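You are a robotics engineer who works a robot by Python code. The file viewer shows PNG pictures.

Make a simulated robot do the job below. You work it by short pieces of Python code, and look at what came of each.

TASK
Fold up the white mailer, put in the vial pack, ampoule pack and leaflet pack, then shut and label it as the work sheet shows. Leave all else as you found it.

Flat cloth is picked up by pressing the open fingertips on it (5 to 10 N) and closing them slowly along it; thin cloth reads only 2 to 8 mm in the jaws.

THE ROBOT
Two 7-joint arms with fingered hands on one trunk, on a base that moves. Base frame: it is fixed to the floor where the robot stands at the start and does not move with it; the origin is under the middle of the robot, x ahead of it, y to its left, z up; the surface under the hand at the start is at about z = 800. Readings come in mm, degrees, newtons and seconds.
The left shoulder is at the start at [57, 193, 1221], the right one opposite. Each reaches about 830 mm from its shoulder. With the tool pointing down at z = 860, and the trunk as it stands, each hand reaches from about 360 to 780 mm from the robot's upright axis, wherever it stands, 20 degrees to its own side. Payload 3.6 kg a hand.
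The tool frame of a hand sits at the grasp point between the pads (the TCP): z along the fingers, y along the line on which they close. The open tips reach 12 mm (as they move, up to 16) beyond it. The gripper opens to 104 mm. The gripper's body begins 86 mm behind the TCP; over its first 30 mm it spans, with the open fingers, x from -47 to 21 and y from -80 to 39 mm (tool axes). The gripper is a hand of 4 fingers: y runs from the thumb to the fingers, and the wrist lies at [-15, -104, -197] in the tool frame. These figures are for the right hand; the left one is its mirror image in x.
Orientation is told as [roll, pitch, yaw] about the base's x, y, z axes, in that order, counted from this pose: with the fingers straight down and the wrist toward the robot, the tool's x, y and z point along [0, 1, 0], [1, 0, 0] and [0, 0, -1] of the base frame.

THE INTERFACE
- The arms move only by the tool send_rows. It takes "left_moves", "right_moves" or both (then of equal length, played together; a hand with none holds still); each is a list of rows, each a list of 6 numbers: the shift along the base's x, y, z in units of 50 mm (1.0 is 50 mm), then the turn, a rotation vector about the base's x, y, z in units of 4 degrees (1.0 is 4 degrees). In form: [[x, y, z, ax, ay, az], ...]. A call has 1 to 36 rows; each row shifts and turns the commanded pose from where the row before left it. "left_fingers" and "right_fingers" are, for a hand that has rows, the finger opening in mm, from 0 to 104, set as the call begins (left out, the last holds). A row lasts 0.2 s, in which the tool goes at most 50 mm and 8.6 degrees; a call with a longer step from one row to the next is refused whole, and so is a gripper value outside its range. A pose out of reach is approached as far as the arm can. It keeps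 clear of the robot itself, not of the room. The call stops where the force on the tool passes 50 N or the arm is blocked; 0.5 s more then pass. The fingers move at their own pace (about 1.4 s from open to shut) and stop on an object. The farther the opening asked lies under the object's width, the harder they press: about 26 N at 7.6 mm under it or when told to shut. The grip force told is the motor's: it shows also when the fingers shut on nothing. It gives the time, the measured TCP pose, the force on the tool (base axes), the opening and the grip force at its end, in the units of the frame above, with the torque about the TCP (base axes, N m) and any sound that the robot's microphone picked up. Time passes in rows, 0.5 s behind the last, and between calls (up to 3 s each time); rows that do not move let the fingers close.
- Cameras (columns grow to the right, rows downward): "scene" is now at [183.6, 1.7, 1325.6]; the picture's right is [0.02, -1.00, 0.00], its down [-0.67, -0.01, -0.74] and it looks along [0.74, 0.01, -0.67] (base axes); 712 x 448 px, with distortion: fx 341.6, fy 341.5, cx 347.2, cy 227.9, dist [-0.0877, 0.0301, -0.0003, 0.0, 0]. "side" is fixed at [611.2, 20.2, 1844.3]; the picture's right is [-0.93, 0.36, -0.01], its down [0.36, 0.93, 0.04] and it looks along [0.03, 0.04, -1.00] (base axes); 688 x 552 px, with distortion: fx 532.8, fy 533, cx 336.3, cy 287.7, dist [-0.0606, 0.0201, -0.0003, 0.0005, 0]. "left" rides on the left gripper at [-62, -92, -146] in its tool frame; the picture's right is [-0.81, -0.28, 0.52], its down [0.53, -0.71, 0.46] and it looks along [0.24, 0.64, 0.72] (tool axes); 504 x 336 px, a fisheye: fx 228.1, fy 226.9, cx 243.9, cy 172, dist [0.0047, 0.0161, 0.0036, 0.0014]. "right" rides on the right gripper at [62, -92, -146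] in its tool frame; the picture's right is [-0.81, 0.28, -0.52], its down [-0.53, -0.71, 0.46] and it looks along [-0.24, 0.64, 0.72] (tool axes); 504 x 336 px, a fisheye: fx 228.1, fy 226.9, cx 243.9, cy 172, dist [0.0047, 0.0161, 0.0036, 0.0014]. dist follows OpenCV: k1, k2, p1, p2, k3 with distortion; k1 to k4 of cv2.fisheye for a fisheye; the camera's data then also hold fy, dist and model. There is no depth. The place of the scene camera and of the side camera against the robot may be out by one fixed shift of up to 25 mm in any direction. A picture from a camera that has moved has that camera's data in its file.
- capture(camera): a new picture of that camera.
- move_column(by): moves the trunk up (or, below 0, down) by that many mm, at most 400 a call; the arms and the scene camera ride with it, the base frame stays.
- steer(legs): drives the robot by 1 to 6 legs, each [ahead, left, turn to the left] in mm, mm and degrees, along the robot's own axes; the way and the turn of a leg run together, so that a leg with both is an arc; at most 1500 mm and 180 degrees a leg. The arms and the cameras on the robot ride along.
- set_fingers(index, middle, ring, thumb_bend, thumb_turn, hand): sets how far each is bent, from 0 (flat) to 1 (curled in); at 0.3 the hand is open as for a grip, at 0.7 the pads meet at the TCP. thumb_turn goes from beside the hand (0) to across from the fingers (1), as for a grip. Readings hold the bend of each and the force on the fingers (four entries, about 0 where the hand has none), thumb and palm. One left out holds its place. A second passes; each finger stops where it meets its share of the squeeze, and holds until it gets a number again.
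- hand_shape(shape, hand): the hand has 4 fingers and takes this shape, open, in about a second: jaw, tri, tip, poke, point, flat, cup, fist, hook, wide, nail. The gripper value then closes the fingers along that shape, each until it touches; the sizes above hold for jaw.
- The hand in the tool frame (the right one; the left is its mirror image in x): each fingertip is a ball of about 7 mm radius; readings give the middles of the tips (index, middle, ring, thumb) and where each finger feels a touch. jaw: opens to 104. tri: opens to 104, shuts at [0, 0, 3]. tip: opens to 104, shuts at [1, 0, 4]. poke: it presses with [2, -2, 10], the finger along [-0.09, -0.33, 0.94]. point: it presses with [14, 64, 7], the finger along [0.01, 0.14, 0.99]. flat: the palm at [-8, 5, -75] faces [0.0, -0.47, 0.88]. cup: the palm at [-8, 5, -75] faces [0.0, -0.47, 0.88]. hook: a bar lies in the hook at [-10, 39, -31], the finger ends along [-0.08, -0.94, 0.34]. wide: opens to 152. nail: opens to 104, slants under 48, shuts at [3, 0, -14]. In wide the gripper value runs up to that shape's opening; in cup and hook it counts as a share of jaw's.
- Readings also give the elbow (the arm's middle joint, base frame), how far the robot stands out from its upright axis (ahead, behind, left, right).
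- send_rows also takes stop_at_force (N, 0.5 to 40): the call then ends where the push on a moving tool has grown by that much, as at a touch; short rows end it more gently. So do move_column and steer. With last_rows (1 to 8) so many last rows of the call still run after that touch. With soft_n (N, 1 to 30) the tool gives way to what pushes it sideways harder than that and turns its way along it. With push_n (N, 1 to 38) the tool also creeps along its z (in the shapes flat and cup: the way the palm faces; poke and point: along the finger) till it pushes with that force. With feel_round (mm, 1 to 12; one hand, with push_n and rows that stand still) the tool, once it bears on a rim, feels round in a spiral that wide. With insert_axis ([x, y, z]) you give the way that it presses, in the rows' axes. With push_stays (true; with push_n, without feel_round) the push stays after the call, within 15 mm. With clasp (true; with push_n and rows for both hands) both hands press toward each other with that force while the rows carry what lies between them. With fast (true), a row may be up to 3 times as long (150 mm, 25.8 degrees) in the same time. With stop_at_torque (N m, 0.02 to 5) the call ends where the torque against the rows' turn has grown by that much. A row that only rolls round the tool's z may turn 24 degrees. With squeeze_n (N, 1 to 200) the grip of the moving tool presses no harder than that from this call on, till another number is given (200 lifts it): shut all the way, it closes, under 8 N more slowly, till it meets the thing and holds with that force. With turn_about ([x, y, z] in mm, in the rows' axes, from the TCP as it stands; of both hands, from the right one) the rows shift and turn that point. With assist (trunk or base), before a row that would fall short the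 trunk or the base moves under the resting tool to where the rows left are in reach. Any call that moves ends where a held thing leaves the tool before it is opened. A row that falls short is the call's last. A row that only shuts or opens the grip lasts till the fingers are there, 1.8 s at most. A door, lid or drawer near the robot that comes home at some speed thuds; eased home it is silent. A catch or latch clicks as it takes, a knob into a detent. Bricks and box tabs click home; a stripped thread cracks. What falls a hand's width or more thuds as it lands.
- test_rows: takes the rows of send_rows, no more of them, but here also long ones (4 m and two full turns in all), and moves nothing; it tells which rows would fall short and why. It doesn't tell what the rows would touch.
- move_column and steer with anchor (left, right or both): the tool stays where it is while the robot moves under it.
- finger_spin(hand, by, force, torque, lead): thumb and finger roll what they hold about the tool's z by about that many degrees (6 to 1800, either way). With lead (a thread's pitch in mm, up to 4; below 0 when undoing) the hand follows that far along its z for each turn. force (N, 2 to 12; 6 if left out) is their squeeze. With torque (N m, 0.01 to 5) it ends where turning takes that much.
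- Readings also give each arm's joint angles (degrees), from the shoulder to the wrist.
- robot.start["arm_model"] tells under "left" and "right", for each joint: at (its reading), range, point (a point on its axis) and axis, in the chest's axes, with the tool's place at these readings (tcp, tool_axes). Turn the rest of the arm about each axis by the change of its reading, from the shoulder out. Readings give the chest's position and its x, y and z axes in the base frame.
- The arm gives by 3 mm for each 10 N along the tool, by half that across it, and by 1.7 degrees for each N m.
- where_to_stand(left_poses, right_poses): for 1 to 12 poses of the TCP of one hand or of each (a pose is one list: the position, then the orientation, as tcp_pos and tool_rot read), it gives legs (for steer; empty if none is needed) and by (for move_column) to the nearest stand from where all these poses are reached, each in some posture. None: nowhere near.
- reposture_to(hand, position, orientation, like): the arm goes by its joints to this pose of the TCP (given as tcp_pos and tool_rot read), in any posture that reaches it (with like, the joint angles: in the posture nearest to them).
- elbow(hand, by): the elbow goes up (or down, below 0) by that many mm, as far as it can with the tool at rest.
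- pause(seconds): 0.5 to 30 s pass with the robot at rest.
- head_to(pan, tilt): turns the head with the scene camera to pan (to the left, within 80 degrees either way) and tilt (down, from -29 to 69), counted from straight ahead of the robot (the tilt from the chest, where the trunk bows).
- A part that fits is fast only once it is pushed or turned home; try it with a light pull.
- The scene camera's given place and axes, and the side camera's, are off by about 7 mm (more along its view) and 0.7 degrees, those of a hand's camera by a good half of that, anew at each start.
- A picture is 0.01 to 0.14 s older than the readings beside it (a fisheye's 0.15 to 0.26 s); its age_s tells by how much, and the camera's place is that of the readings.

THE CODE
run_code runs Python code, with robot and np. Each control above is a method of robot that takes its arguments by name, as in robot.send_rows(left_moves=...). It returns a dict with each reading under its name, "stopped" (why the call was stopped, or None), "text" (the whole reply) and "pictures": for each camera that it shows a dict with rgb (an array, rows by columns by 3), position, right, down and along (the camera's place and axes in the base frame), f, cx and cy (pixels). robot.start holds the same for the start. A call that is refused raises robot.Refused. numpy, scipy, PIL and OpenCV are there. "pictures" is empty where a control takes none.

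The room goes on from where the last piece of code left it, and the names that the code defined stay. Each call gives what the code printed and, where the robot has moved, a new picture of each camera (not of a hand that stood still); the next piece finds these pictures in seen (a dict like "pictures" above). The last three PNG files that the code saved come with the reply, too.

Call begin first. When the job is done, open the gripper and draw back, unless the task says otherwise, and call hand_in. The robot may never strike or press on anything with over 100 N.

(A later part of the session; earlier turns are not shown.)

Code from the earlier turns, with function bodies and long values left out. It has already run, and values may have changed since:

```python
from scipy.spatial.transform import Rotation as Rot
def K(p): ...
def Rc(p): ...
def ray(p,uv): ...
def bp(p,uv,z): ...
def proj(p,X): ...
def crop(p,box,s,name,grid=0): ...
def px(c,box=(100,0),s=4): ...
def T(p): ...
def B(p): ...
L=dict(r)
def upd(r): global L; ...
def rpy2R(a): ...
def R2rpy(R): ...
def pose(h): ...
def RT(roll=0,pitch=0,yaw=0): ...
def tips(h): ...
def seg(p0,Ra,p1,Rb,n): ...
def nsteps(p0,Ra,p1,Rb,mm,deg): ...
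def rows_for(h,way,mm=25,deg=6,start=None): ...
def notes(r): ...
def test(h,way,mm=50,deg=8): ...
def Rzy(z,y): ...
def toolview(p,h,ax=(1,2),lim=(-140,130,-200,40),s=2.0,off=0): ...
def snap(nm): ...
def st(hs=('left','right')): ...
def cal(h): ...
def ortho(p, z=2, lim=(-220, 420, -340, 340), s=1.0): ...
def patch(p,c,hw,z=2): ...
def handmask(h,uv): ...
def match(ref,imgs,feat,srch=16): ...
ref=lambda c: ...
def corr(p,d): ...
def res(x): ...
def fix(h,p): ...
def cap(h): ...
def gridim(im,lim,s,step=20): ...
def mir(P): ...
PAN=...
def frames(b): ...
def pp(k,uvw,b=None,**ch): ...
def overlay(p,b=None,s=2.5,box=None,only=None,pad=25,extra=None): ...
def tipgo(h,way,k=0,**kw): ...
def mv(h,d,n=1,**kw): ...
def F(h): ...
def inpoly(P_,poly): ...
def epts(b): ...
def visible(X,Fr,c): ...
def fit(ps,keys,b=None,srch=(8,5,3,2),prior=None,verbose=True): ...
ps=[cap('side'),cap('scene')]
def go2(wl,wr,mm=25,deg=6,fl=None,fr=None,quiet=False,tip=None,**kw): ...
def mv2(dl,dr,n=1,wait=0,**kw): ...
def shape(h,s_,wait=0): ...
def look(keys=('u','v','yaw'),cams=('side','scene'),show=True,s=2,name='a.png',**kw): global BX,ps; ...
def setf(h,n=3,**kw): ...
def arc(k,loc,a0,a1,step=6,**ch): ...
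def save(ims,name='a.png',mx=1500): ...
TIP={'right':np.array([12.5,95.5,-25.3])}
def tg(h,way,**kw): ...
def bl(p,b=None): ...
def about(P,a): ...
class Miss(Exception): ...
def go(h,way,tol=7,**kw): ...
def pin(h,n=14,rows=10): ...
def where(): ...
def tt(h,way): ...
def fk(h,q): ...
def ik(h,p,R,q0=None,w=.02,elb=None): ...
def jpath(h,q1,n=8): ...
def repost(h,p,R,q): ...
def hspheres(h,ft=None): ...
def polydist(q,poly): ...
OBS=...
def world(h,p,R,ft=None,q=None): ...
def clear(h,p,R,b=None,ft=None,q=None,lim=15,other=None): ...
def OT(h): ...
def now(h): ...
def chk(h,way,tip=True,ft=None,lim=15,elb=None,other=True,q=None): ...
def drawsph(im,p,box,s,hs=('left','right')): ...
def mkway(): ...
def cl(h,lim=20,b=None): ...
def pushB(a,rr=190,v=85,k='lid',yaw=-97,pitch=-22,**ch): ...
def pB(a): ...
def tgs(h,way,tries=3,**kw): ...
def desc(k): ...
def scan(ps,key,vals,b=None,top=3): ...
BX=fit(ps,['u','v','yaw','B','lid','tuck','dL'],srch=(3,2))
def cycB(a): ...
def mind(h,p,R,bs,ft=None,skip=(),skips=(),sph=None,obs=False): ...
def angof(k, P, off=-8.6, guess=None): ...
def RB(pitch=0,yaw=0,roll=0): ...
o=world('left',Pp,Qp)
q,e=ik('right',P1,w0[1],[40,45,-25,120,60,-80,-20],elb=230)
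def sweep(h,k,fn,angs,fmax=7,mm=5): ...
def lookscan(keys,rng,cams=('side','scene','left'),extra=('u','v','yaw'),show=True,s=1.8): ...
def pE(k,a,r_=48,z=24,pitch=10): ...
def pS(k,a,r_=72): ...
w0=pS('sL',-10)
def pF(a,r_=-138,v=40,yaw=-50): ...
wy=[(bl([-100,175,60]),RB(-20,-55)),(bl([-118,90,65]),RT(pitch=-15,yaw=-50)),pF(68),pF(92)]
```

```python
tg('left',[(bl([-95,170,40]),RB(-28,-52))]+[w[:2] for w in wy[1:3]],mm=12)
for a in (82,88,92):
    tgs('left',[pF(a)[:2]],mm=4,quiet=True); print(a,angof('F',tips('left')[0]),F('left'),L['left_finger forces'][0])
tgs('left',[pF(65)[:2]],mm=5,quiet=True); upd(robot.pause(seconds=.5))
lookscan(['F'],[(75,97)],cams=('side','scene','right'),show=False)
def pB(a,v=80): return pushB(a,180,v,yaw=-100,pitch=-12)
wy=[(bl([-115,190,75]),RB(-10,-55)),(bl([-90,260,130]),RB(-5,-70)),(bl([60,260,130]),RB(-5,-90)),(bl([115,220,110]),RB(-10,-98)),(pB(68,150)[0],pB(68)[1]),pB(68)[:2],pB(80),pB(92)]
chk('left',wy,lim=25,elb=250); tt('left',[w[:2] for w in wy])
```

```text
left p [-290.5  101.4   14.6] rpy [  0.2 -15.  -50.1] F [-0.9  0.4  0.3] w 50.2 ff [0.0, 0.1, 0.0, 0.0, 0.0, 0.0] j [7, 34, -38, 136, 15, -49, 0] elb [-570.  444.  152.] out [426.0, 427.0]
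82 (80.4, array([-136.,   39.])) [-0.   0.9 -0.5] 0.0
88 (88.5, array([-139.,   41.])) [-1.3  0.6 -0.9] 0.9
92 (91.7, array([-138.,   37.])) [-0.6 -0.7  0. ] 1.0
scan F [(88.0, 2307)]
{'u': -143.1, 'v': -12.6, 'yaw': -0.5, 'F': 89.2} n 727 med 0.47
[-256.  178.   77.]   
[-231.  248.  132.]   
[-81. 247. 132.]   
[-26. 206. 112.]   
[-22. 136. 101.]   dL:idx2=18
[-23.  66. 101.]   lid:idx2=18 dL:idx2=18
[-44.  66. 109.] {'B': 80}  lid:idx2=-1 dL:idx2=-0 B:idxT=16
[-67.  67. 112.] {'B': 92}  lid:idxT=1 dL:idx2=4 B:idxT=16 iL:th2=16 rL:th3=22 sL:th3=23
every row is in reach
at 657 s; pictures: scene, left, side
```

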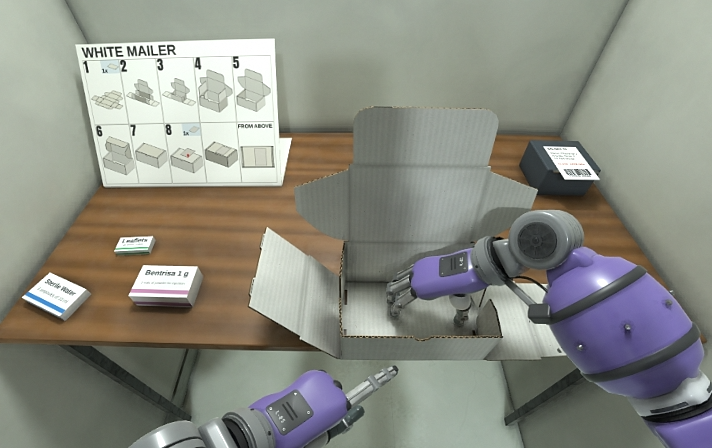

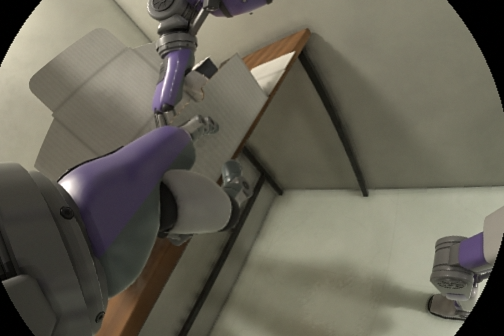

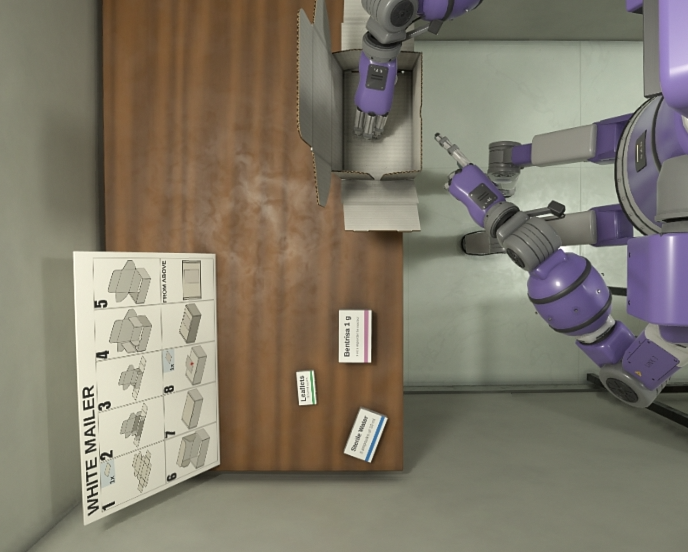

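```python
def segchk(h,way,tip=True,ft=None,lim=12,other=True,start=None):
    p,R=start or pose(h); sp=hspheres(h,ft); n=np.array(sp[0]); o=now(OT(h)) if other is True else (other or None); Fr=frames(BX); ok=True
    for i,w in enumerate(way):
        Q_=R if w[1] is None else w[1]; q=np.array(w[0],float)-(Q_@TIP[h] if tip else 0); N=nsteps(p,R,q,Q_,12,5); rv=Rot.from_matrix(Q_@R.T).as_rotvec(); out={}
        for s_ in np.linspace(0,1,N+1)[1:]:
            X=p+(q-p)*s_+sp[1]@(Rot.from_rotvec(rv*s_).as_matrix()@R).T
            D={k:polydist((X-Fr[k][1])@Fr[k][0],PAN[k][1])-sp[2]-1.3 for k in PAN}
            D.update({k:np.linalg.norm(np.maximum(0,np.maximum(np.array(lo)-X,X-np.array(hi))),axis=1)-sp[2] for k,(lo,hi) in OBS.items()})
            if o is not None: D['other']=(np.linalg.norm(X[:,None]-o[1][None],axis=2)-o[2][None]).min(1)-sp[2]
            for k,d in D.items():
                if d.min()<out.get(k,(lim,))[0]: out[k]=(d.min(),n[d.argmin()],s_)
        if out: print(' seg',i,' '.join(f'{k}:{v[1]}={v[0]:.0f}@{v[2]:.1f}' for k,v in out.items()))
        ok&=all(v[0]>3 for v in out.values()); p,R=q,Q_
    return ok
def safe(h,way,tip=True,mm=18,**kw):
    if not segchk(h,way,tip): raise Miss('path not clear')
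    return (tgs if tip else go)(h,[w[:2] for w in way],mm=mm,**kw)
safe('left',wy[:6])
for a in (80,87,92):
    tgs('left',[pB(a)[:2]],mm=4,quiet=True); print(a,tips('left')[0],F('left'),L['left_finger forces'][0])
tgs('left',[pB(70)[:2]],mm=5,quiet=True); upd(robot.pause(seconds=.5))
BX['B']=88; lookscan(['B','sL','eFL','eBL'],[(78,97),(45,65),(75,100),(75,100)],cams=('side','scene','right'),s=2)
```

```text
left p [  2.9 148.9  58.3] rpy [  0.4 -11.7 -99.8] F [-0.5 -0.6  0.5] w 50.0 ff [0.0, 0.0, 0.1, 0.0, 0.0, 0.0] j [81, 12, -41, 38, 89, -85, -91] elb [-240.  333.  268.] out [317.0, 427.0]
80 [-43.3  66.5 108. ] [ 0.3  0.6 -0.1] 0.0
87 [-58.5  67.7 113.2] [-0.6 -0.1 -0.2] 0.3
92 [-64.3  68.6 108. ] [0.1 0.3 0.8] 0.3
scan B [(91.0, 5093), (80.0, 2706)]
scan sL [(54.0, 1682), (64.0, 1172), (61.0, 1170)]
scan eFL [(86.0, 466)]
scan eBL [(87.0, 567), (90.0, 547)]
{'u': -142.6, 'v': -12.7, 'yaw': -0.7, 'B': 91.5, 'sL': 53.6, 'eFL': 73.5, 'eBL': -87.3} n 798 med 0.55
at 672 s; pictures: scene, left, side, a.png
```

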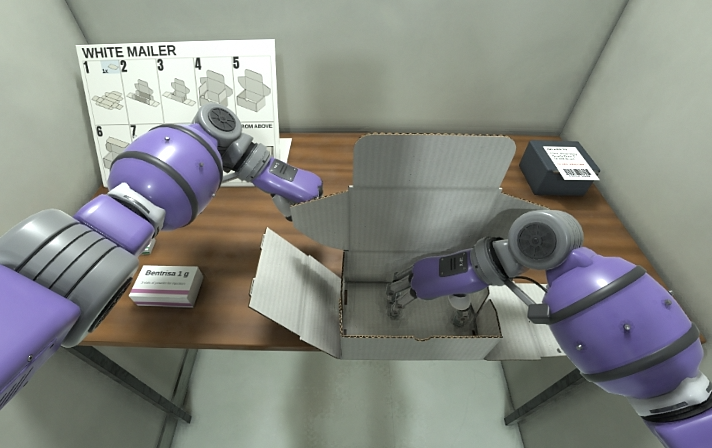

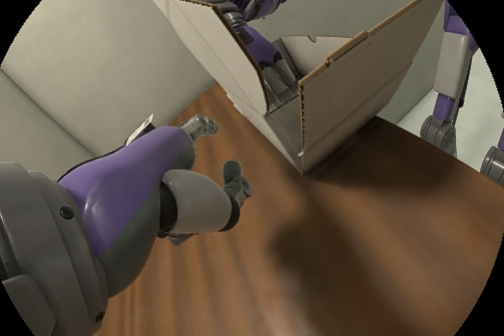

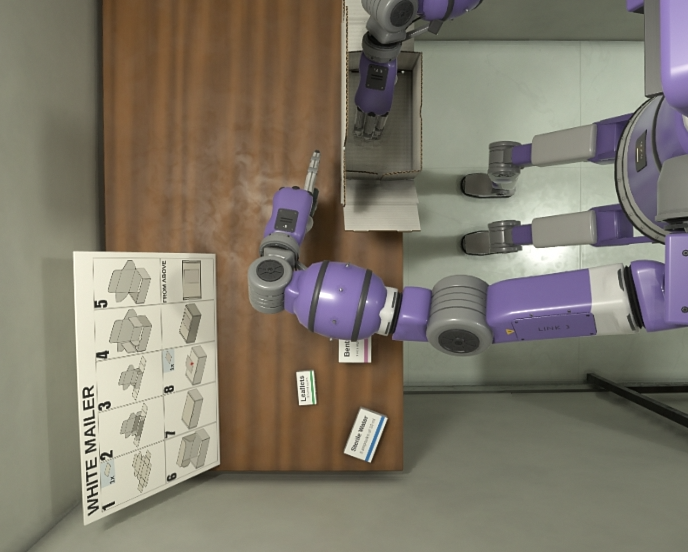

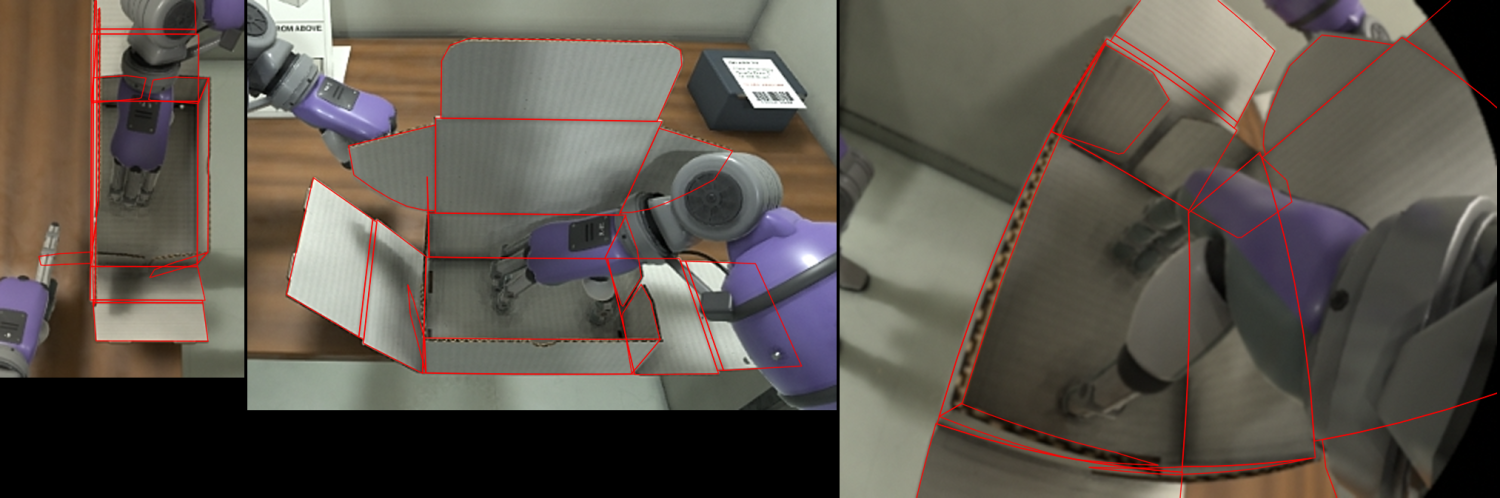

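```python
BX.update(eFL=86,eBL=88,eBR=86,eFR=86)
def pBin(a,v=80,r_=265): return (pp('lid',[r_,v,8.8],B=a),RB(-5,-68))
wy=[(bl([105,215,110]),RB(-10,-98)),(bl([100,240,210]),RB(-5,-90)),(bl([20,230,215]),RB(-5,-75)),pBin(98)]
safe('left',wy)
tgs('left',[pBin(87.5)],mm=3,quiet=True); print(tips('left')[0],L['left_finger forces'][0])
tgs('left',[pBin(98),(bl([10,190,215]),RB(-5,-75))],mm=8,quiet=True)
look((),cams=('side','scene','left'),show=False); BX['B']=scan(ps,'B',np.arange(80,95,.5)); BX.update(fit(ps,['u','v','yaw','B','lid','F'],srch=(3,2),prior=3))
save([overlay(p,s=2) for p in ps])
```

```text
left p [-129.3  158.5  158.7] rpy [ -0.1  -5.1 -68.7] F [ 0.3 -0.8 -0.4] w 50.0 ff [0.0, 0.0, 0.0, 0.0, 0.0, 0.1] j [62, 40, -38, 118, 72, -75, -15] elb [-341.  474.  234.] out [457.0, 428.0]
[-73.3  67.2 197.5] 0.0
scan B [(88.5, 4717)]
{'u': -142.8, 'v': -12.8, 'yaw': -0.7, 'B': 90.2, 'lid': -1.5, 'F': 87.2} n 628 med 0.44
at 685 s; pictures: scene, left, side, a.png
```

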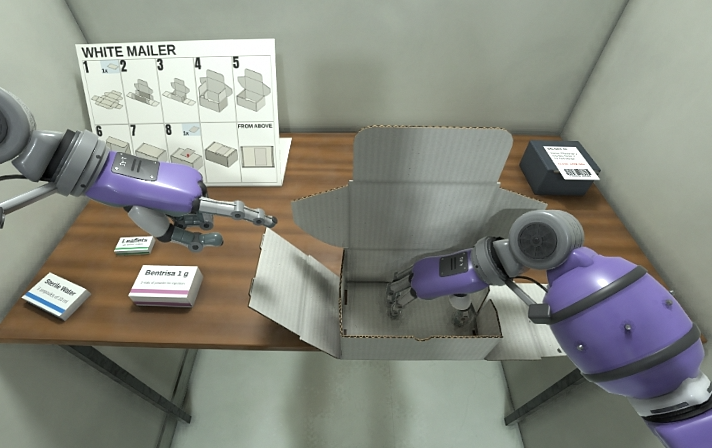

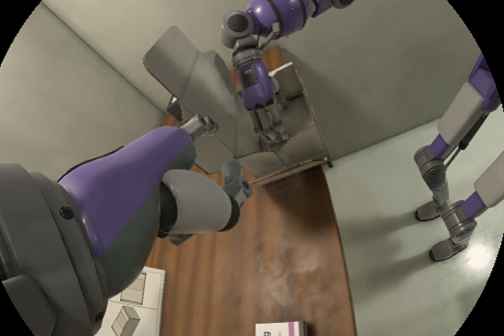

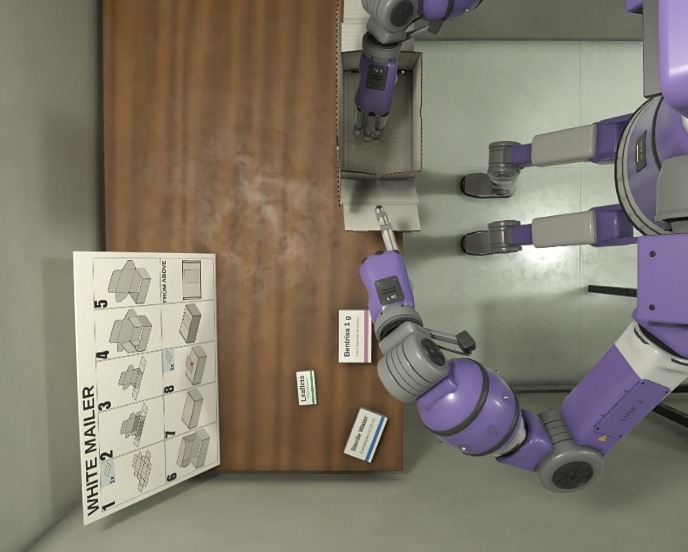

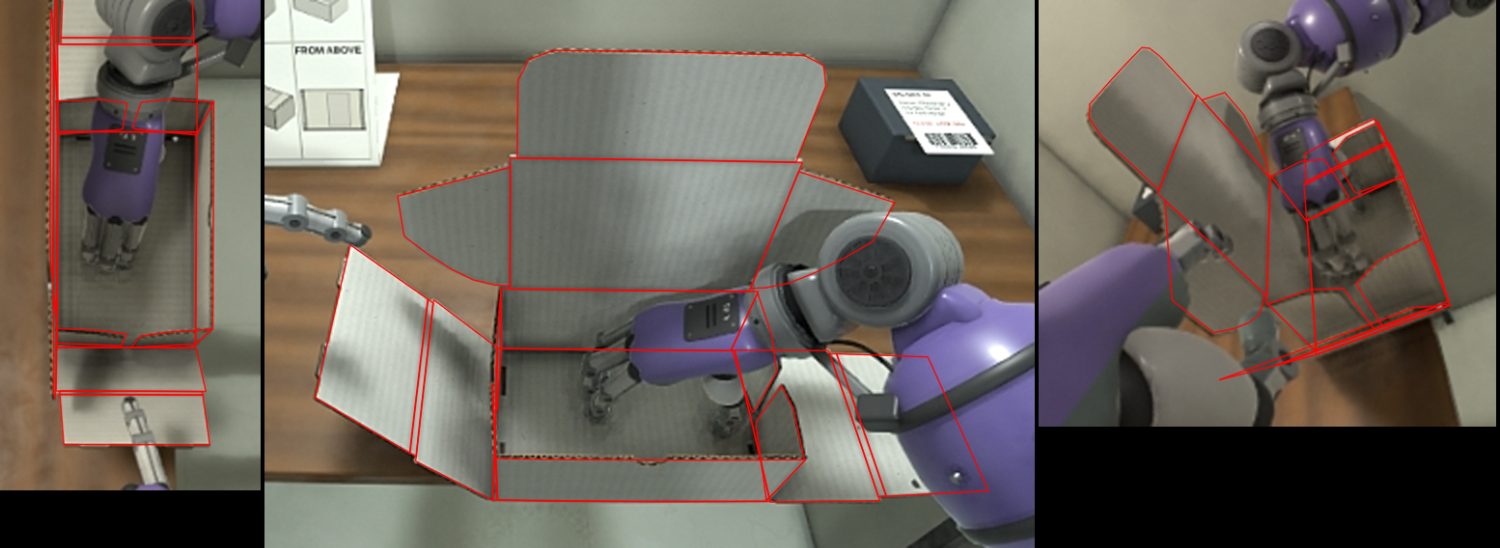

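```python
BX.update(B=88.5,lid=0)
mv('right',[0,0,10],2); go('right',[(None,None)]*4,f=50,quiet=True)
go('right',[(bl([-2,-52,22]),RB(0,82))],mm=6,quiet=True); pin('right',20)
tg('left',[(bl([0,270,190]),RB(-15,-85))],quiet=True)
shape('left','jaw',1); print(L['left_fingertips'])
def jawft(h,w):
    y=w/2+7; f=np.array([[6,y,3.5],[-11,y,4],[-28,y,0],[0,-y,2.]])
    if h=='left': f[:,0]*=-1
    return f
def rollpose(h,s_,ph,r_,pt,w,yaw=88,u_=-2):
    S='L' if h=='left' else 'R'; sg=1 if S=='L' else -1; ch={'s'+S:s_,'r'+S:ph/2,'i'+S:ph/2}
    ft=jawft(h,w); R=RB(pt,-sg*yaw); Fr=frames({**BX,**ch})['i'+S]; nrm=Fr[0][:,2]
    p=pp('i'+S,[u_,sg*(203.5+r_),-8.5],**ch)-R@ft[1]; n,P_,rr=hspheres(h,ft); fg=np.array([a[:3] in('idx','mid','rin') for a in n])
    for it in range(12):
        q=(p+P_@R.T-Fr[1])@Fr[0]; d=np.where(inpoly(q,PAN['i'+S][1]),-q[:,2],polydist(q,PAN['i'+S][1]))-rr-1.3; m=d[fg].min()
        if m>-.2: break
        p=p+nrm*m
    return p,R,ch,ft,w
RP=[(44,0,72,-48,104),(54,0,72,-48,104),(70,12,70,-45,104),(88,26,66,-42,104),(90,50,62,-35,104),(90,70,58,-25,104),(90,90,55,-15,104),(90,110,52,-5,80),(90,130,50,0,52),(90,150,50,0,33),(90,165,50,0,21),(90,180,50,0,10)]
o=now('right'); q=np.array(L['left_joint angles'])
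for a in RP:
    p,R,ch,ft,w=rollpose('left',*a); q,e=ik('left',p,R,q,elb=260)
    print(a[:2],((p-bl([0,0,0]))).round(),'thumb',(p+R@ft[3]-bl([0,0,0])).round(),'IKERR' if e>1 else '',clear('left',p,R,{**BX,**ch},ft,q,14,o))
```

```text
right p [-143.   -42.    15.1] rpy [-0.3 -0.2 79.3] F [ 0.5  0.7 -0.2] w 49.2 ff [0.0, 0.1, 0.0, 0.0, 0.0, 0.0] j [40, 33, -23, 103, 67, -80, -51] elb [-407. -261.  167.] out [522.0, 430.0]
STOPPED stopped in row 2 (right hand): the held thing left the tool; the commanded pose is now the measured one
Traceback (most recent call last):
  File "code78", line 3, in <module>
    mv('right',[0,0,10],2); go('right',[(None,None)]*4,f=50,quiet=True)
                            ~~^^^^^^^^^^^^^^^^^^^^^^^^^^^^^^^^^^^^^^^^^
  File "code29", line 11, in go
    if e>tol or a>4 or r['stopped']: st(h); raise Miss(f'{h} missed by {e:.1f} mm {a:.1f} deg {r["stopped"]}')
                                            ^^^^^^^^^^^^^^^^^^^^^^^^^^^^^^^^^^^^^^^^^^^^^^^^^^^^^^^^^^^^^^^^^^
Miss: right missed by 2.9 mm 0.6 deg stopped in row 2 (right hand): the held thing left the tool; the commanded pose is now the measured one
at 687 s; pictures: scene, right, side
```

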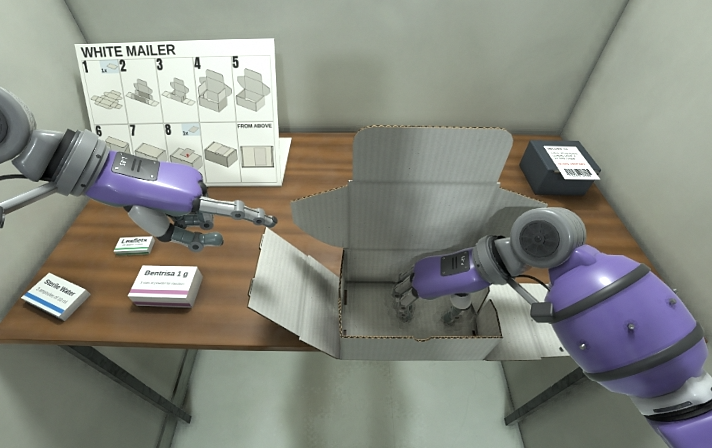

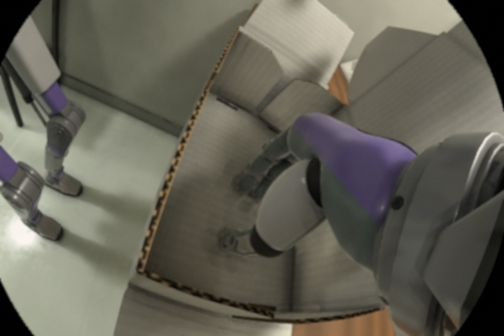

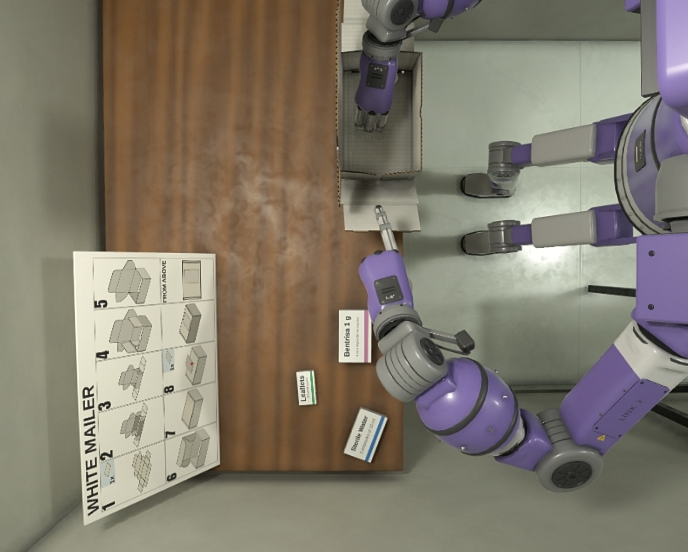

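```python
_go1=go
def go(h,way,hold=False,**kw):
    p,R=pose(h); wy=[]
    for q,Q_ in way:
        p=p if q is None else np.array(q,float); R=R if Q_ is None else Q_; wy.append((p,R))
    for i in range(4):
        try: return _go1(h,wy,**kw)
        except Miss as e:
            if hold or 'held thing' not in str(e): raise
            c=pose(h)[0]; j=int(np.argmin([np.linalg.norm(w[0]-c) for w in wy])); wy=wy[j:]
def up(h,d=30,**kw): return go(h,[(pose(h)[0]+[0,0,d],None)],mm=10,quiet=True,**kw)
up('right',10)
go('right',[(bl([-2,-52,22]),RB(0,82))],mm=6,quiet=True); pin('right',20)
tg('left',[(bl([0,270,190]),RB(-15,-85))],quiet=True)
shape('left','jaw',1); print(L['left_fingertips'])
def jawft(h,w):
    y=w/2+7; f=np.array([[6,y,3.5],[-11,y,4],[-28,y,0],[0,-y,2.]])
    if h=='left': f[:,0]*=-1
    return f
def rollpose(h,s_,ph,r_,pt,w,yaw=88,u_=-2):
    S='L' if h=='left' else 'R'; sg=1 if S=='L' else -1; ch={'s'+S:s_,'r'+S:ph/2,'i'+S:ph/2}
    ft=jawft(h,w); R=RB(pt,-sg*yaw); Fr=frames({**BX,**ch})['i'+S]; nrm=Fr[0][:,2]
    p=pp('i'+S,[u_,sg*(203.5+r_),-8.5],**ch)-R@ft[1]; n,P_,rr=hspheres(h,ft); fg=np.array([a[:3] in('idx','mid','rin') for a in n])
    for it in range(12):
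        q=(p+P_@R.T-Fr[1])@Fr[0]; d=np.where(inpoly(q,PAN['i'+S][1]),-q[:,2],polydist(q,PAN['i'+S][1]))-rr-1.3; m=d[fg].min()
        if m>-.2: break
        p=p+nrm*m
    return p,R,ch,ft,w
RP=[(44,0,72,-48,104),(54,0,72,-48,104),(70,12,70,-45,104),(88,26,66,-42,104),(90,50,62,-35,104),(90,70,58,-25,104),(90,90,55,-15,104),(90,110,52,-5,80),(90,130,50,0,52),(90,150,50,0,33),(90,165,50,0,21),(90,180,50,0,10)]
o=now('right'); q=np.array(L['left_joint angles'])
for a in RP:
    p,R,ch,ft,w=rollpose('left',*a); q,e=ik('left',p,R,q,elb=260)
    print(a[:2],((p-bl([0,0,0]))).round(),'thumb',(p+R@ft[3]-bl([0,0,0])).round(),'IKERR' if e>1 else '',clear('left',p,R,{**BX,**ch},ft,q,14,o))
```

```text
right p [-144.   -65.1   14.2] rpy [-0.1 -0.2 81.1] F [-1.1 -0.7 19. ] w 50.5 ff [1.6, 5.7, 0.0, 0.0, 11.7, 0.1] j [40, 36, -21, 102, 70, -81, -56] elb [-413. -272.  177.] out [523.0, 441.0]
[-145.   -32.5    9.8 -128.5  -33.8   10.  -149.6  -97.8   11.6]
[[-6.1, 57.9, 3.0], [10.7, 59.6, 3.9], [27.3, 60.3, -0.4], [-0.3, -60.3, 2.1]]
(44, 0) [-11. 282.  63.] thumb [-12. 320.  18.]  iL:mid3=-0 table:thT=13
(54, 0) [-11. 259.  86.] thumb [-12. 297.  41.]  iL:mid3=-0
(70, 12) [-12. 203. 119.] thumb [-13. 243.  76.]  iL:idxT=0
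(88, 26) [-13. 138. 122.] thumb [-14. 180.  81.]  iL:idxT=-0
(90, 50) [-13. 114. 110.] thumb [-15. 161.  75.]  iL:midT=0
(90, 70) [-14. 108. 100.] thumb [-15. 161.  74.]  iL:midT=0
(90, 90) [-14. 107.  90.] thumb [-15. 163.  73.]  iL:midT=-0
(90, 110) [-13.  98.  82.] thumb [-15. 145.  76.]  iL:midT=0
(90, 130) [-13.  92.  70.] thumb [-14. 125.  68.]  iL:midT=-0 eFL:th3=6 sL:th3=7 rL:th3=8
(90, 150) [-13.  93.  55.] thumb [-13. 117.  53.]  eFL:thT=-1 sL:thT=-1 iL:midT=0 rL:th2=4 eBL:thT=14
(90, 165) [-12.  98.  47.] thumb [-13. 116.  45.]  eFL:thT=-2 sL:thT=-2 iL:midT=-0 rL:th2=9 eBL:thT=13
(90, 180) [-12. 105.  42.] thumb [-12. 117.  40.]  eFL:thT=-1 sL:thT=-1 iL:ringT=-0 eBL:ringT=5 rL:idx2=12
at 695 s; pictures: scene, right, left, side
```

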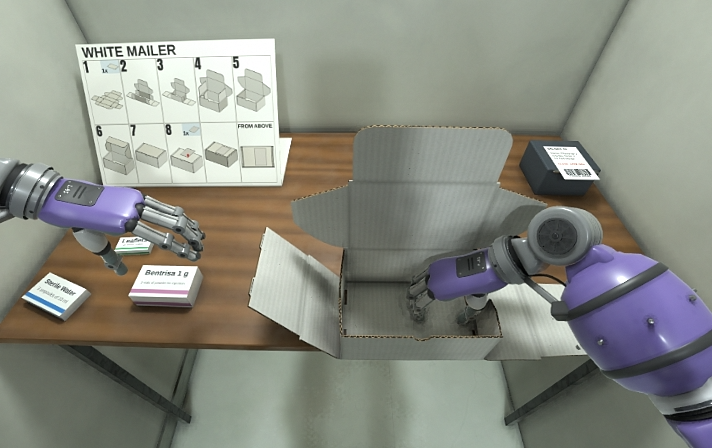

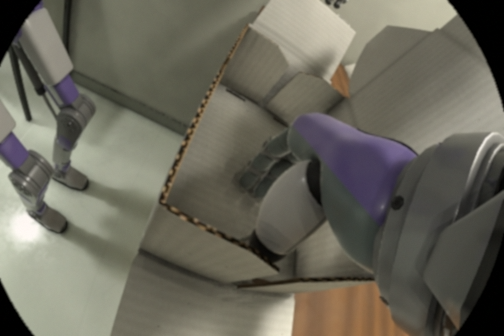

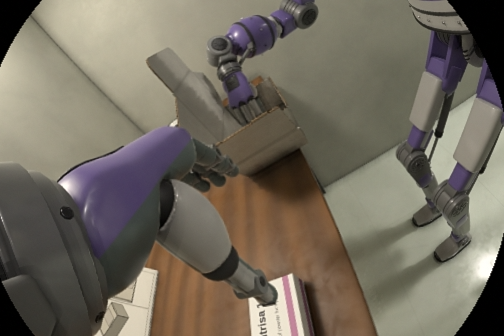

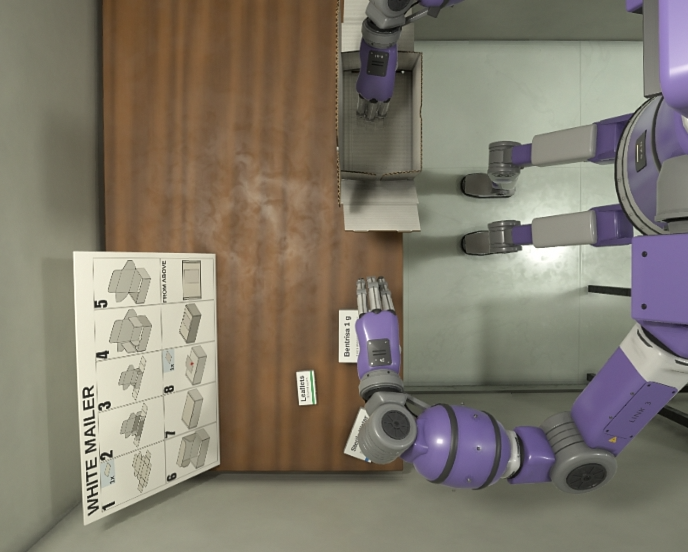

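```python
def rstep(h,a0,a1,n=3,mm=5,fmax=12,**kw):
    wy=[rollpose(h,*(np.array(a0)+(np.array(a1)-np.array(a0))*t))[:2] for t in np.linspace(0,1,n+1)[1:]]
    f=None if abs(a1[4]-a0[4])<.1 else float(a1[4])
    go(h,wy,mm=mm,deg=3,f=f,quiet=True,**kw); print(a1[:2],'F',F(h),'ff',L[h+'_finger forces'],'w',L[h+'_gripper_width'],'pin',F(OT(h)))
    if np.linalg.norm(F(h))>fmax: raise Miss('force')
RP[0]=(46,0,76,-46,104)
p,R,*_=rollpose('left',*RP[0])
wy=[(p+[0,12,75],R),(p+[0,8,25],R),(p,R)]
segchk('left',wy,tip=False); test('left',wy+[rollpose('left',*a)[:2] for a in RP[1:]])
go('left',wy,mm=12)
for i in range(6): rstep('left',RP[i],RP[i+1])
BX.update(sL=90,rL=45,iL=45); look(('u','v','yaw','sL','rL','iL'),cams=('side','scene','right','left'),show=False,prior=5,srch=(5,3,2))
save([overlay(p,s=2.2) for p in ps[:2]]); save([overlay(p,s=2) for p in ps[2:]],'b.png')
```

```text
every row is in reach
left fingertips at the last pose, as now bent (base frame): [[440.0, -163.0, 841.0], [456.0, -170.0, 840.0], [470.0, -176.0, 844.0], [486.0, -54.0, 842.0]]
left p [-154.6  267.7   75.3] rpy [ -0.1 -46.  -88.7] F [ 0.4 -0.6  0.7] w 96.7 ff [0.0, 0.1, 0.1, 0.0, 0.1, 0.1] j [38, 40, -15, 78, 125, -85, -94] elb [-431.  475.  185.] out [464.0, 441.0]
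(54, 0) F [ 0.1 -0.4 -0.5] ff [0.0, 0.1, 0.1, 0.1, 0.1, 0.1] w 96.7 pin [-0.6  0.5 21. ]
(70, 12) F [-0.   0.6 -0.2] ff [0.3, 0.1, 0.0, 0.1, 0.0, 0.0] w 99.5 pin [-0.6 -0.  21.9]
(88, 26) F [-0.4  1.   0.4] ff [0.0, 1.2, 0.0, 0.0, 0.0, 0.0] w 99.5 pin [-3.2 -0.7 21.3]
(90, 50) F [-0.2  0.8  1.8] ff [0.0, 1.7, 0.1, 0.1, 0.1, 0.0] w 99.4 pin [-0.8  1.1 20.4]
(90, 70) F [0.2 0.3 2. ] ff [0.0, 1.8, 0.0, 0.1, 0.0, 0.0] w 99.4 pin [ 0.3  0.2 20.3]
(90, 90) F [-0.9 -0.5  0.8] ff [0.0, 1.7, 0.0, 0.0, 0.0, 0.0] w 99.4 pin [-0.2 -1.4 20.2]
{'u': -142.9, 'v': -13.0, 'yaw': -0.6, 'sL': 91.0, 'rL': 44.6, 'iL': 43.3} n 575 med 0.49
at 714 s; pictures: scene, left, side, a.png, b.png
```

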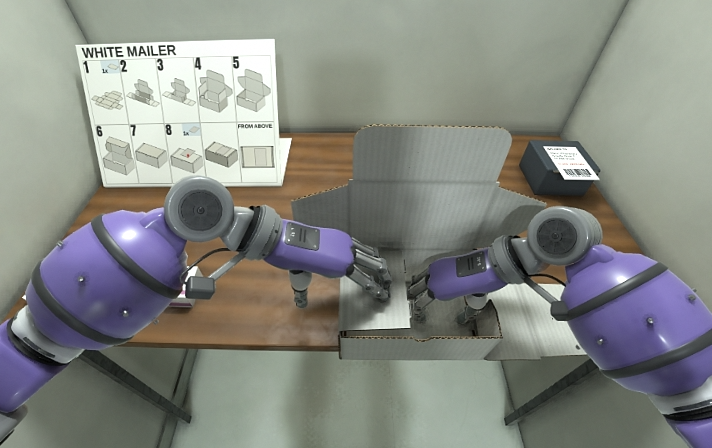

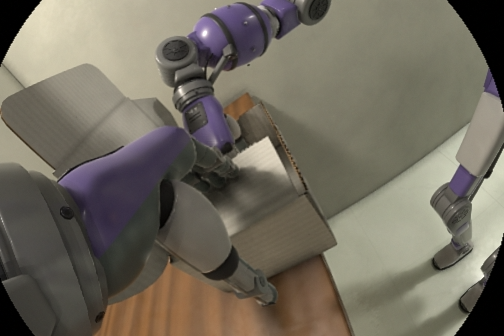

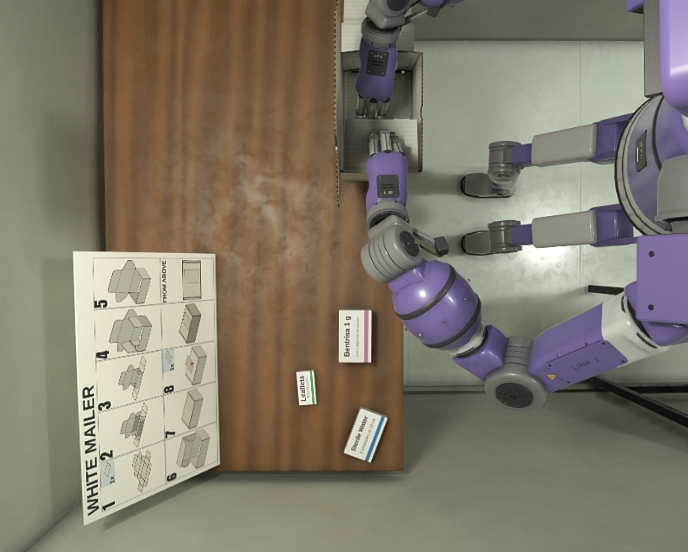

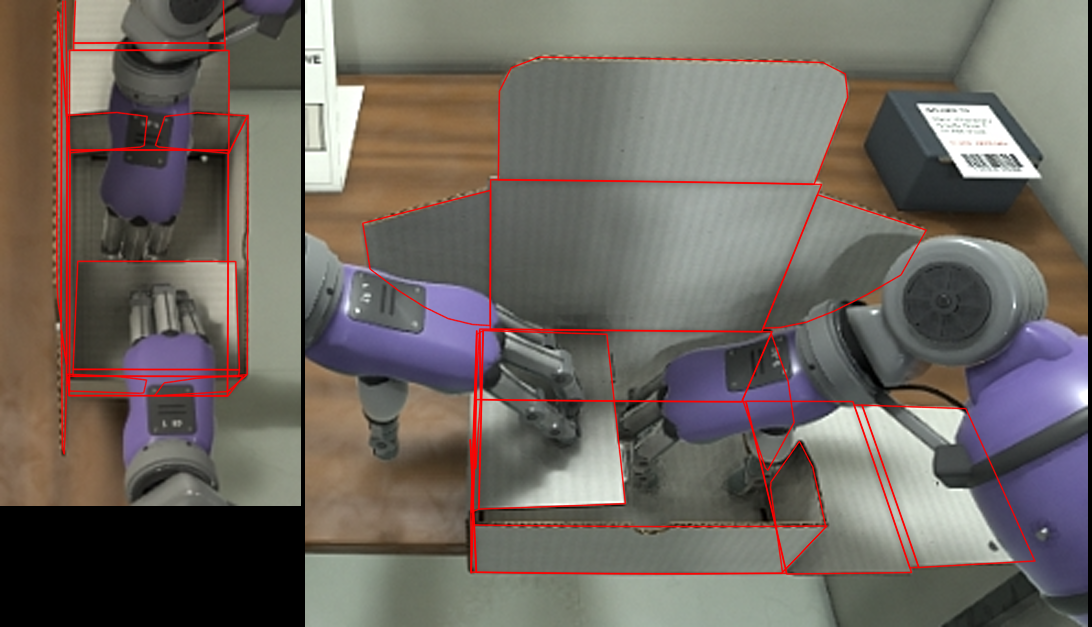

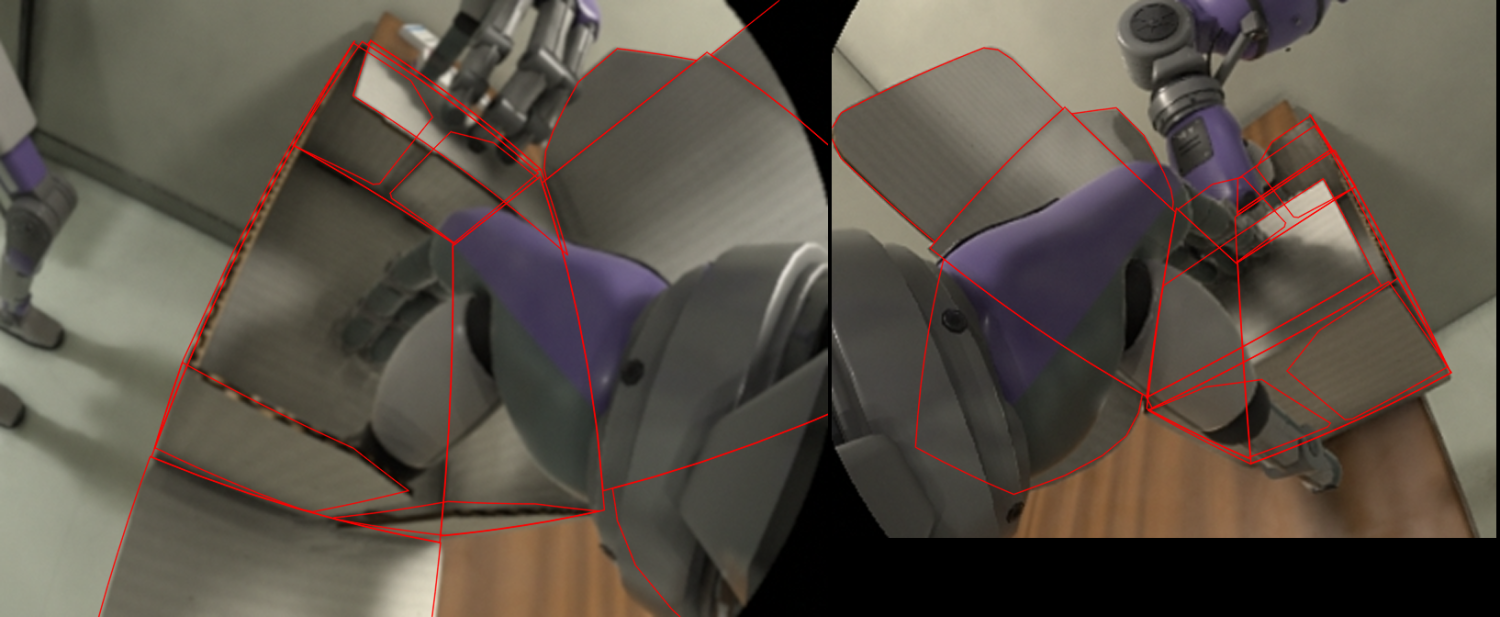

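```python
RPa=np.array(RP[6:],float)
def rp(ph): return tuple([90,ph]+[float(np.interp(ph,RPa[:,1],RPa[:,i])) for i in (2,3,4)])
def loc(P): return ((np.array(P)-bl([0,0,0]))@Rot.from_euler('z',BX['yaw'],degrees=True).as_matrix())
ph=90
for p2 in (98,106,114,122,130,140,150):
    rstep('left',rp(ph),rp(p2),n=2,mm=4); print('    tips',loc(tips('left'))[[1,3]].round().ravel()); ph=p2
BX.update(rL=75,iL=75); look(('u','v','yaw','sL','rL','iL','F','B'),cams=('side','scene','right','left'),show=False,prior=5,srch=(5,3,2))
save([overlay(p,s=2.2) for p in ps[:2]]); save([overlay(p,s=2) for p in ps[2:]],'b.png')
```

```text
(90, 98) F [-0.2 -0.5  1.8] ff [1.2, 0.3, 0.0, 0.0, 0.0, 0.0] w 93.5 pin [ 0.1 -1.4 19.9]
    tips [  0.  50.  94. -15. 156.  74.]
(90, 106) F [0.1 0.  1.2] ff [0.1, 0.9, 0.0, 0.1, 0.1, 0.0] w 84.2 pin [-0.5 -1.  20.2]
    tips [ -1.  49.  86. -15. 149.  74.]
(90, 114) F [-0.7 -0.4  0.9] ff [0.1, 1.2, 0.0, 0.0, 0.1, 0.0] w 74.9 pin [-0.3 -0.3 20.3]
    tips [ -2.  50.  78. -16. 139.  74.]
(90, 122) F [ 0.1  1.3 -0.1] ff [1.6, 0.2, 0.0, 0.1, 2.5, 0.1] w 47.3 pin [-1.1  0.3 21. ]
    tips [ -4.  61.  73. -17. 118.  72.]
(90, 130) F [-0.3 -0.6  1.5] ff [1.6, 0.0, 0.1, 0.0, 0.0, 0.0] w 54.0 pin [-0.3 -0.1 19.8]
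    tips [ -0.  53.  66. -14. 123.  67.]
(90, 140) F [1.3 0.5 2. ] ff [1.9, 0.3, 0.3, 0.0, 3.3, 0.0] w 43.6 pin [ 0.2  0.4 20.2]
    tips [ -2.  61.  59. -15. 117.  60.]
(90, 150) F [-0.5  8.1  7.1] ff [2.9, 0.0, 0.0, 0.1, 11.9, 0.0] w 33.4 pin [-0.   0.9 18.6]
    tips [ -2.  74.  55. -14. 116.  56.]
{'u': -144.0, 'v': -13.8, 'yaw': -0.2, 'sL': 90.4, 'rL': 75.4, 'iL': 75.4, 'F': 87.4, 'B': 88.3} n 454 med 0.47
at 722 s; pictures: scene, left, side, a.png, b.png
```

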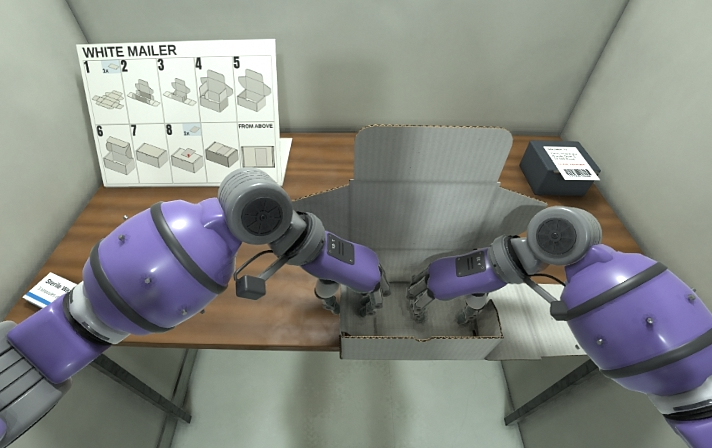

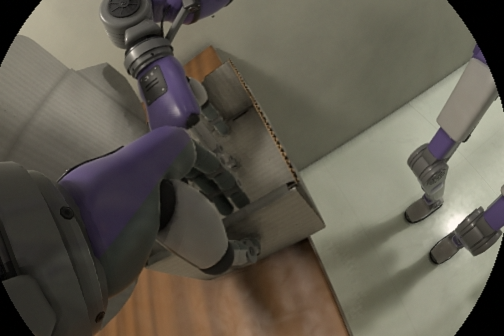

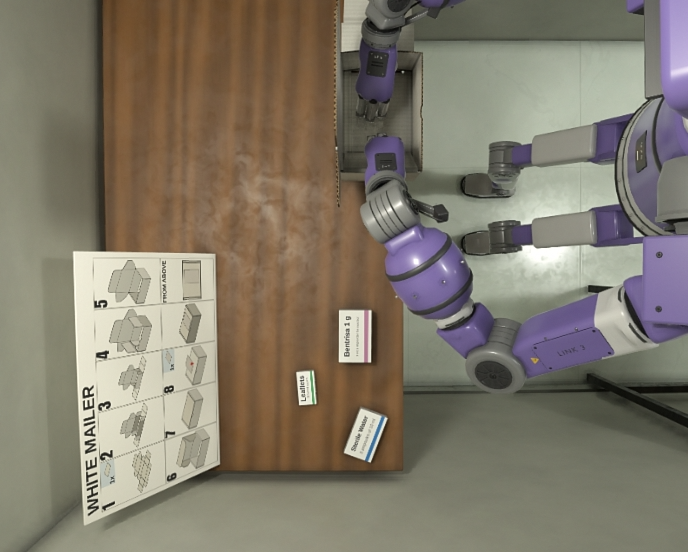

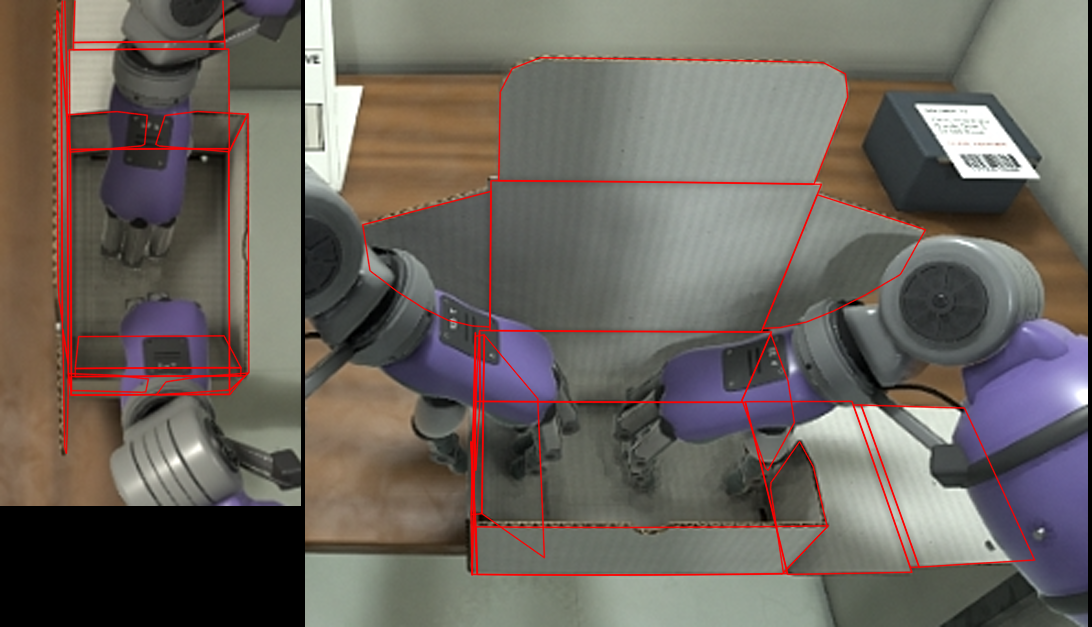

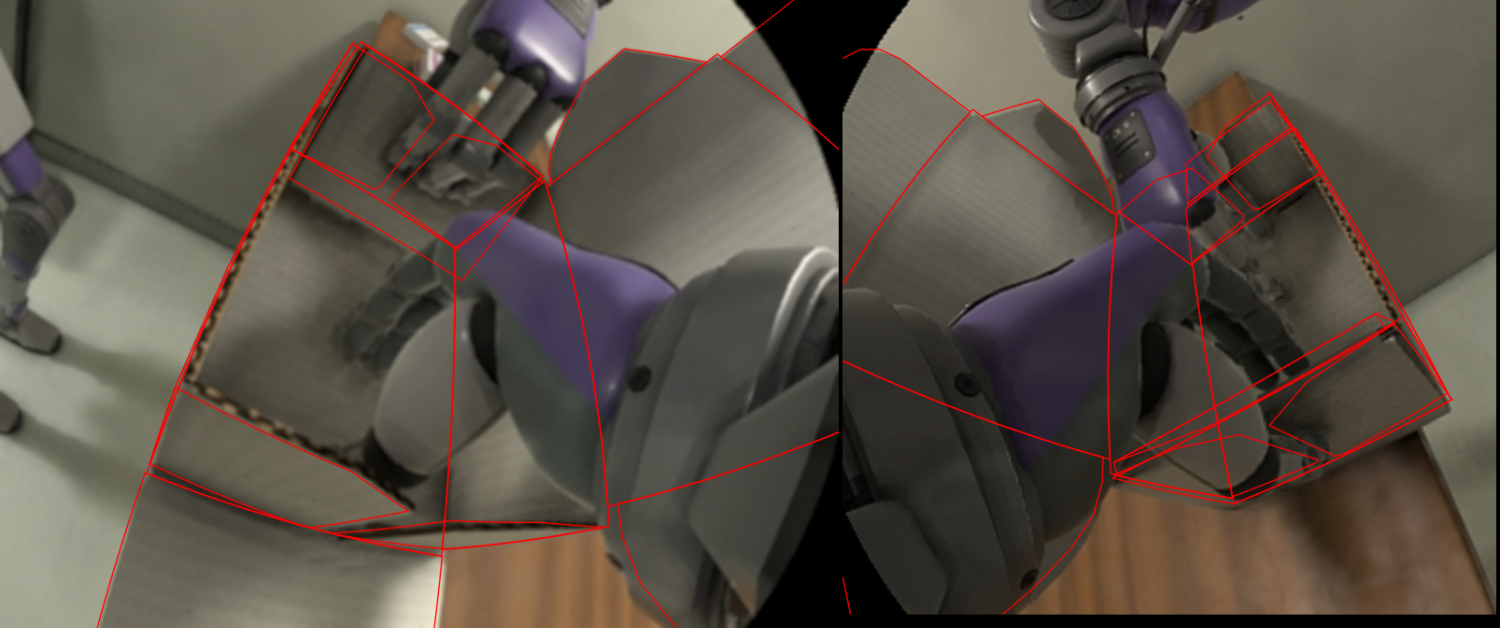

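```python
def rs2(h,ph,dv=2,w=None,**kw):
    p,R,_,_,w0=rollpose(h,*rp(ph)); sg=1 if h=='left' else -1
    r=go(h,[(p+[0,sg*dv,0],R),(None,None),(None,None)],mm=3,deg=3,f=float(w0 if w is None else w),quiet=True,**kw)
    print(ph,'F',F(h),'ff',L[h+'_finger forces'],'w',L[h+'_gripper_width'],'grip',L[h+'_grip_force'],'pin',F(OT(h)),'\n    tips',loc(tips(h))[[0,1,3]].round().ravel(),[k for k in r if 'sound' in k or 'heard' in k])
    return r
mv('left',[0,2,0],1); print(F('left'))
for ph in (158,165,172,180):
    r=rs2('left',ph)
    if np.linalg.norm(F('left'))>16: break
print(r['text'][-400:])
```

```text
[0.5 1.6 2.2]
158 F [-0.6  3.5  4.7] ff [0.8, 0.0, 0.9, 0.0, 4.4, 0.0] w 28.6 grip 5.4 pin [-0.1  0.2 20. ] 
    tips [-19.  79.  48.  -1.  76.  50. -14. 118.  50.] []
165 F [-0.6  5.1 10.8] ff [3.7, 0.0, 0.8, 0.0, 8.8, 0.0] w 22.7 grip 9.3 pin [-1.5 -0.6 21.2] 
    tips [-19.  84.  44.  -2.  82.  46. -13. 117.  45.] []
172 F [ 0.4  3.8 15.5] ff [12.3, 4.0, 3.4, 0.0, 20.8, 0.0] w 21.2 grip 19.0 pin [ 0.8 -0.  18.6] 
    tips [-17.  84.  44.  -1.  85.  45. -13. 117.  46.] []
180 F [ 2.  -1.8 25.1] ff [19.2, 7.9, 3.7, 0.0, 24.8, 0.0] w 21.2 grip 25.8 pin [ 0.4 -0.5 21.3] 
    tips [-19.  85.  44.  -1.  86.  43. -13. 117.  45.] []
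]
right_elbow: [94.0, -355.9, 972.6]
left joints allow a turn about the tool's z of: [160.0, -150.0]
trunk travel left (down, up): [-446.0, 91.0]
robot x, y, heading: [75.8, 39.3, -20.7]
stands out: [479.0, 260.0, 394.0, 441.0]
chest position: [114.1, 25.5, 1224.6]
chest axes: [[0.8557, -0.3282, -0.4], [0.358, 0.9337, -0.0002], [0.3735, -0.1431, 0.9165]]
head pan, tilt: [0.1, 48.0]
stops so far: 1
at 728 s; pictures: scene, left, side
```

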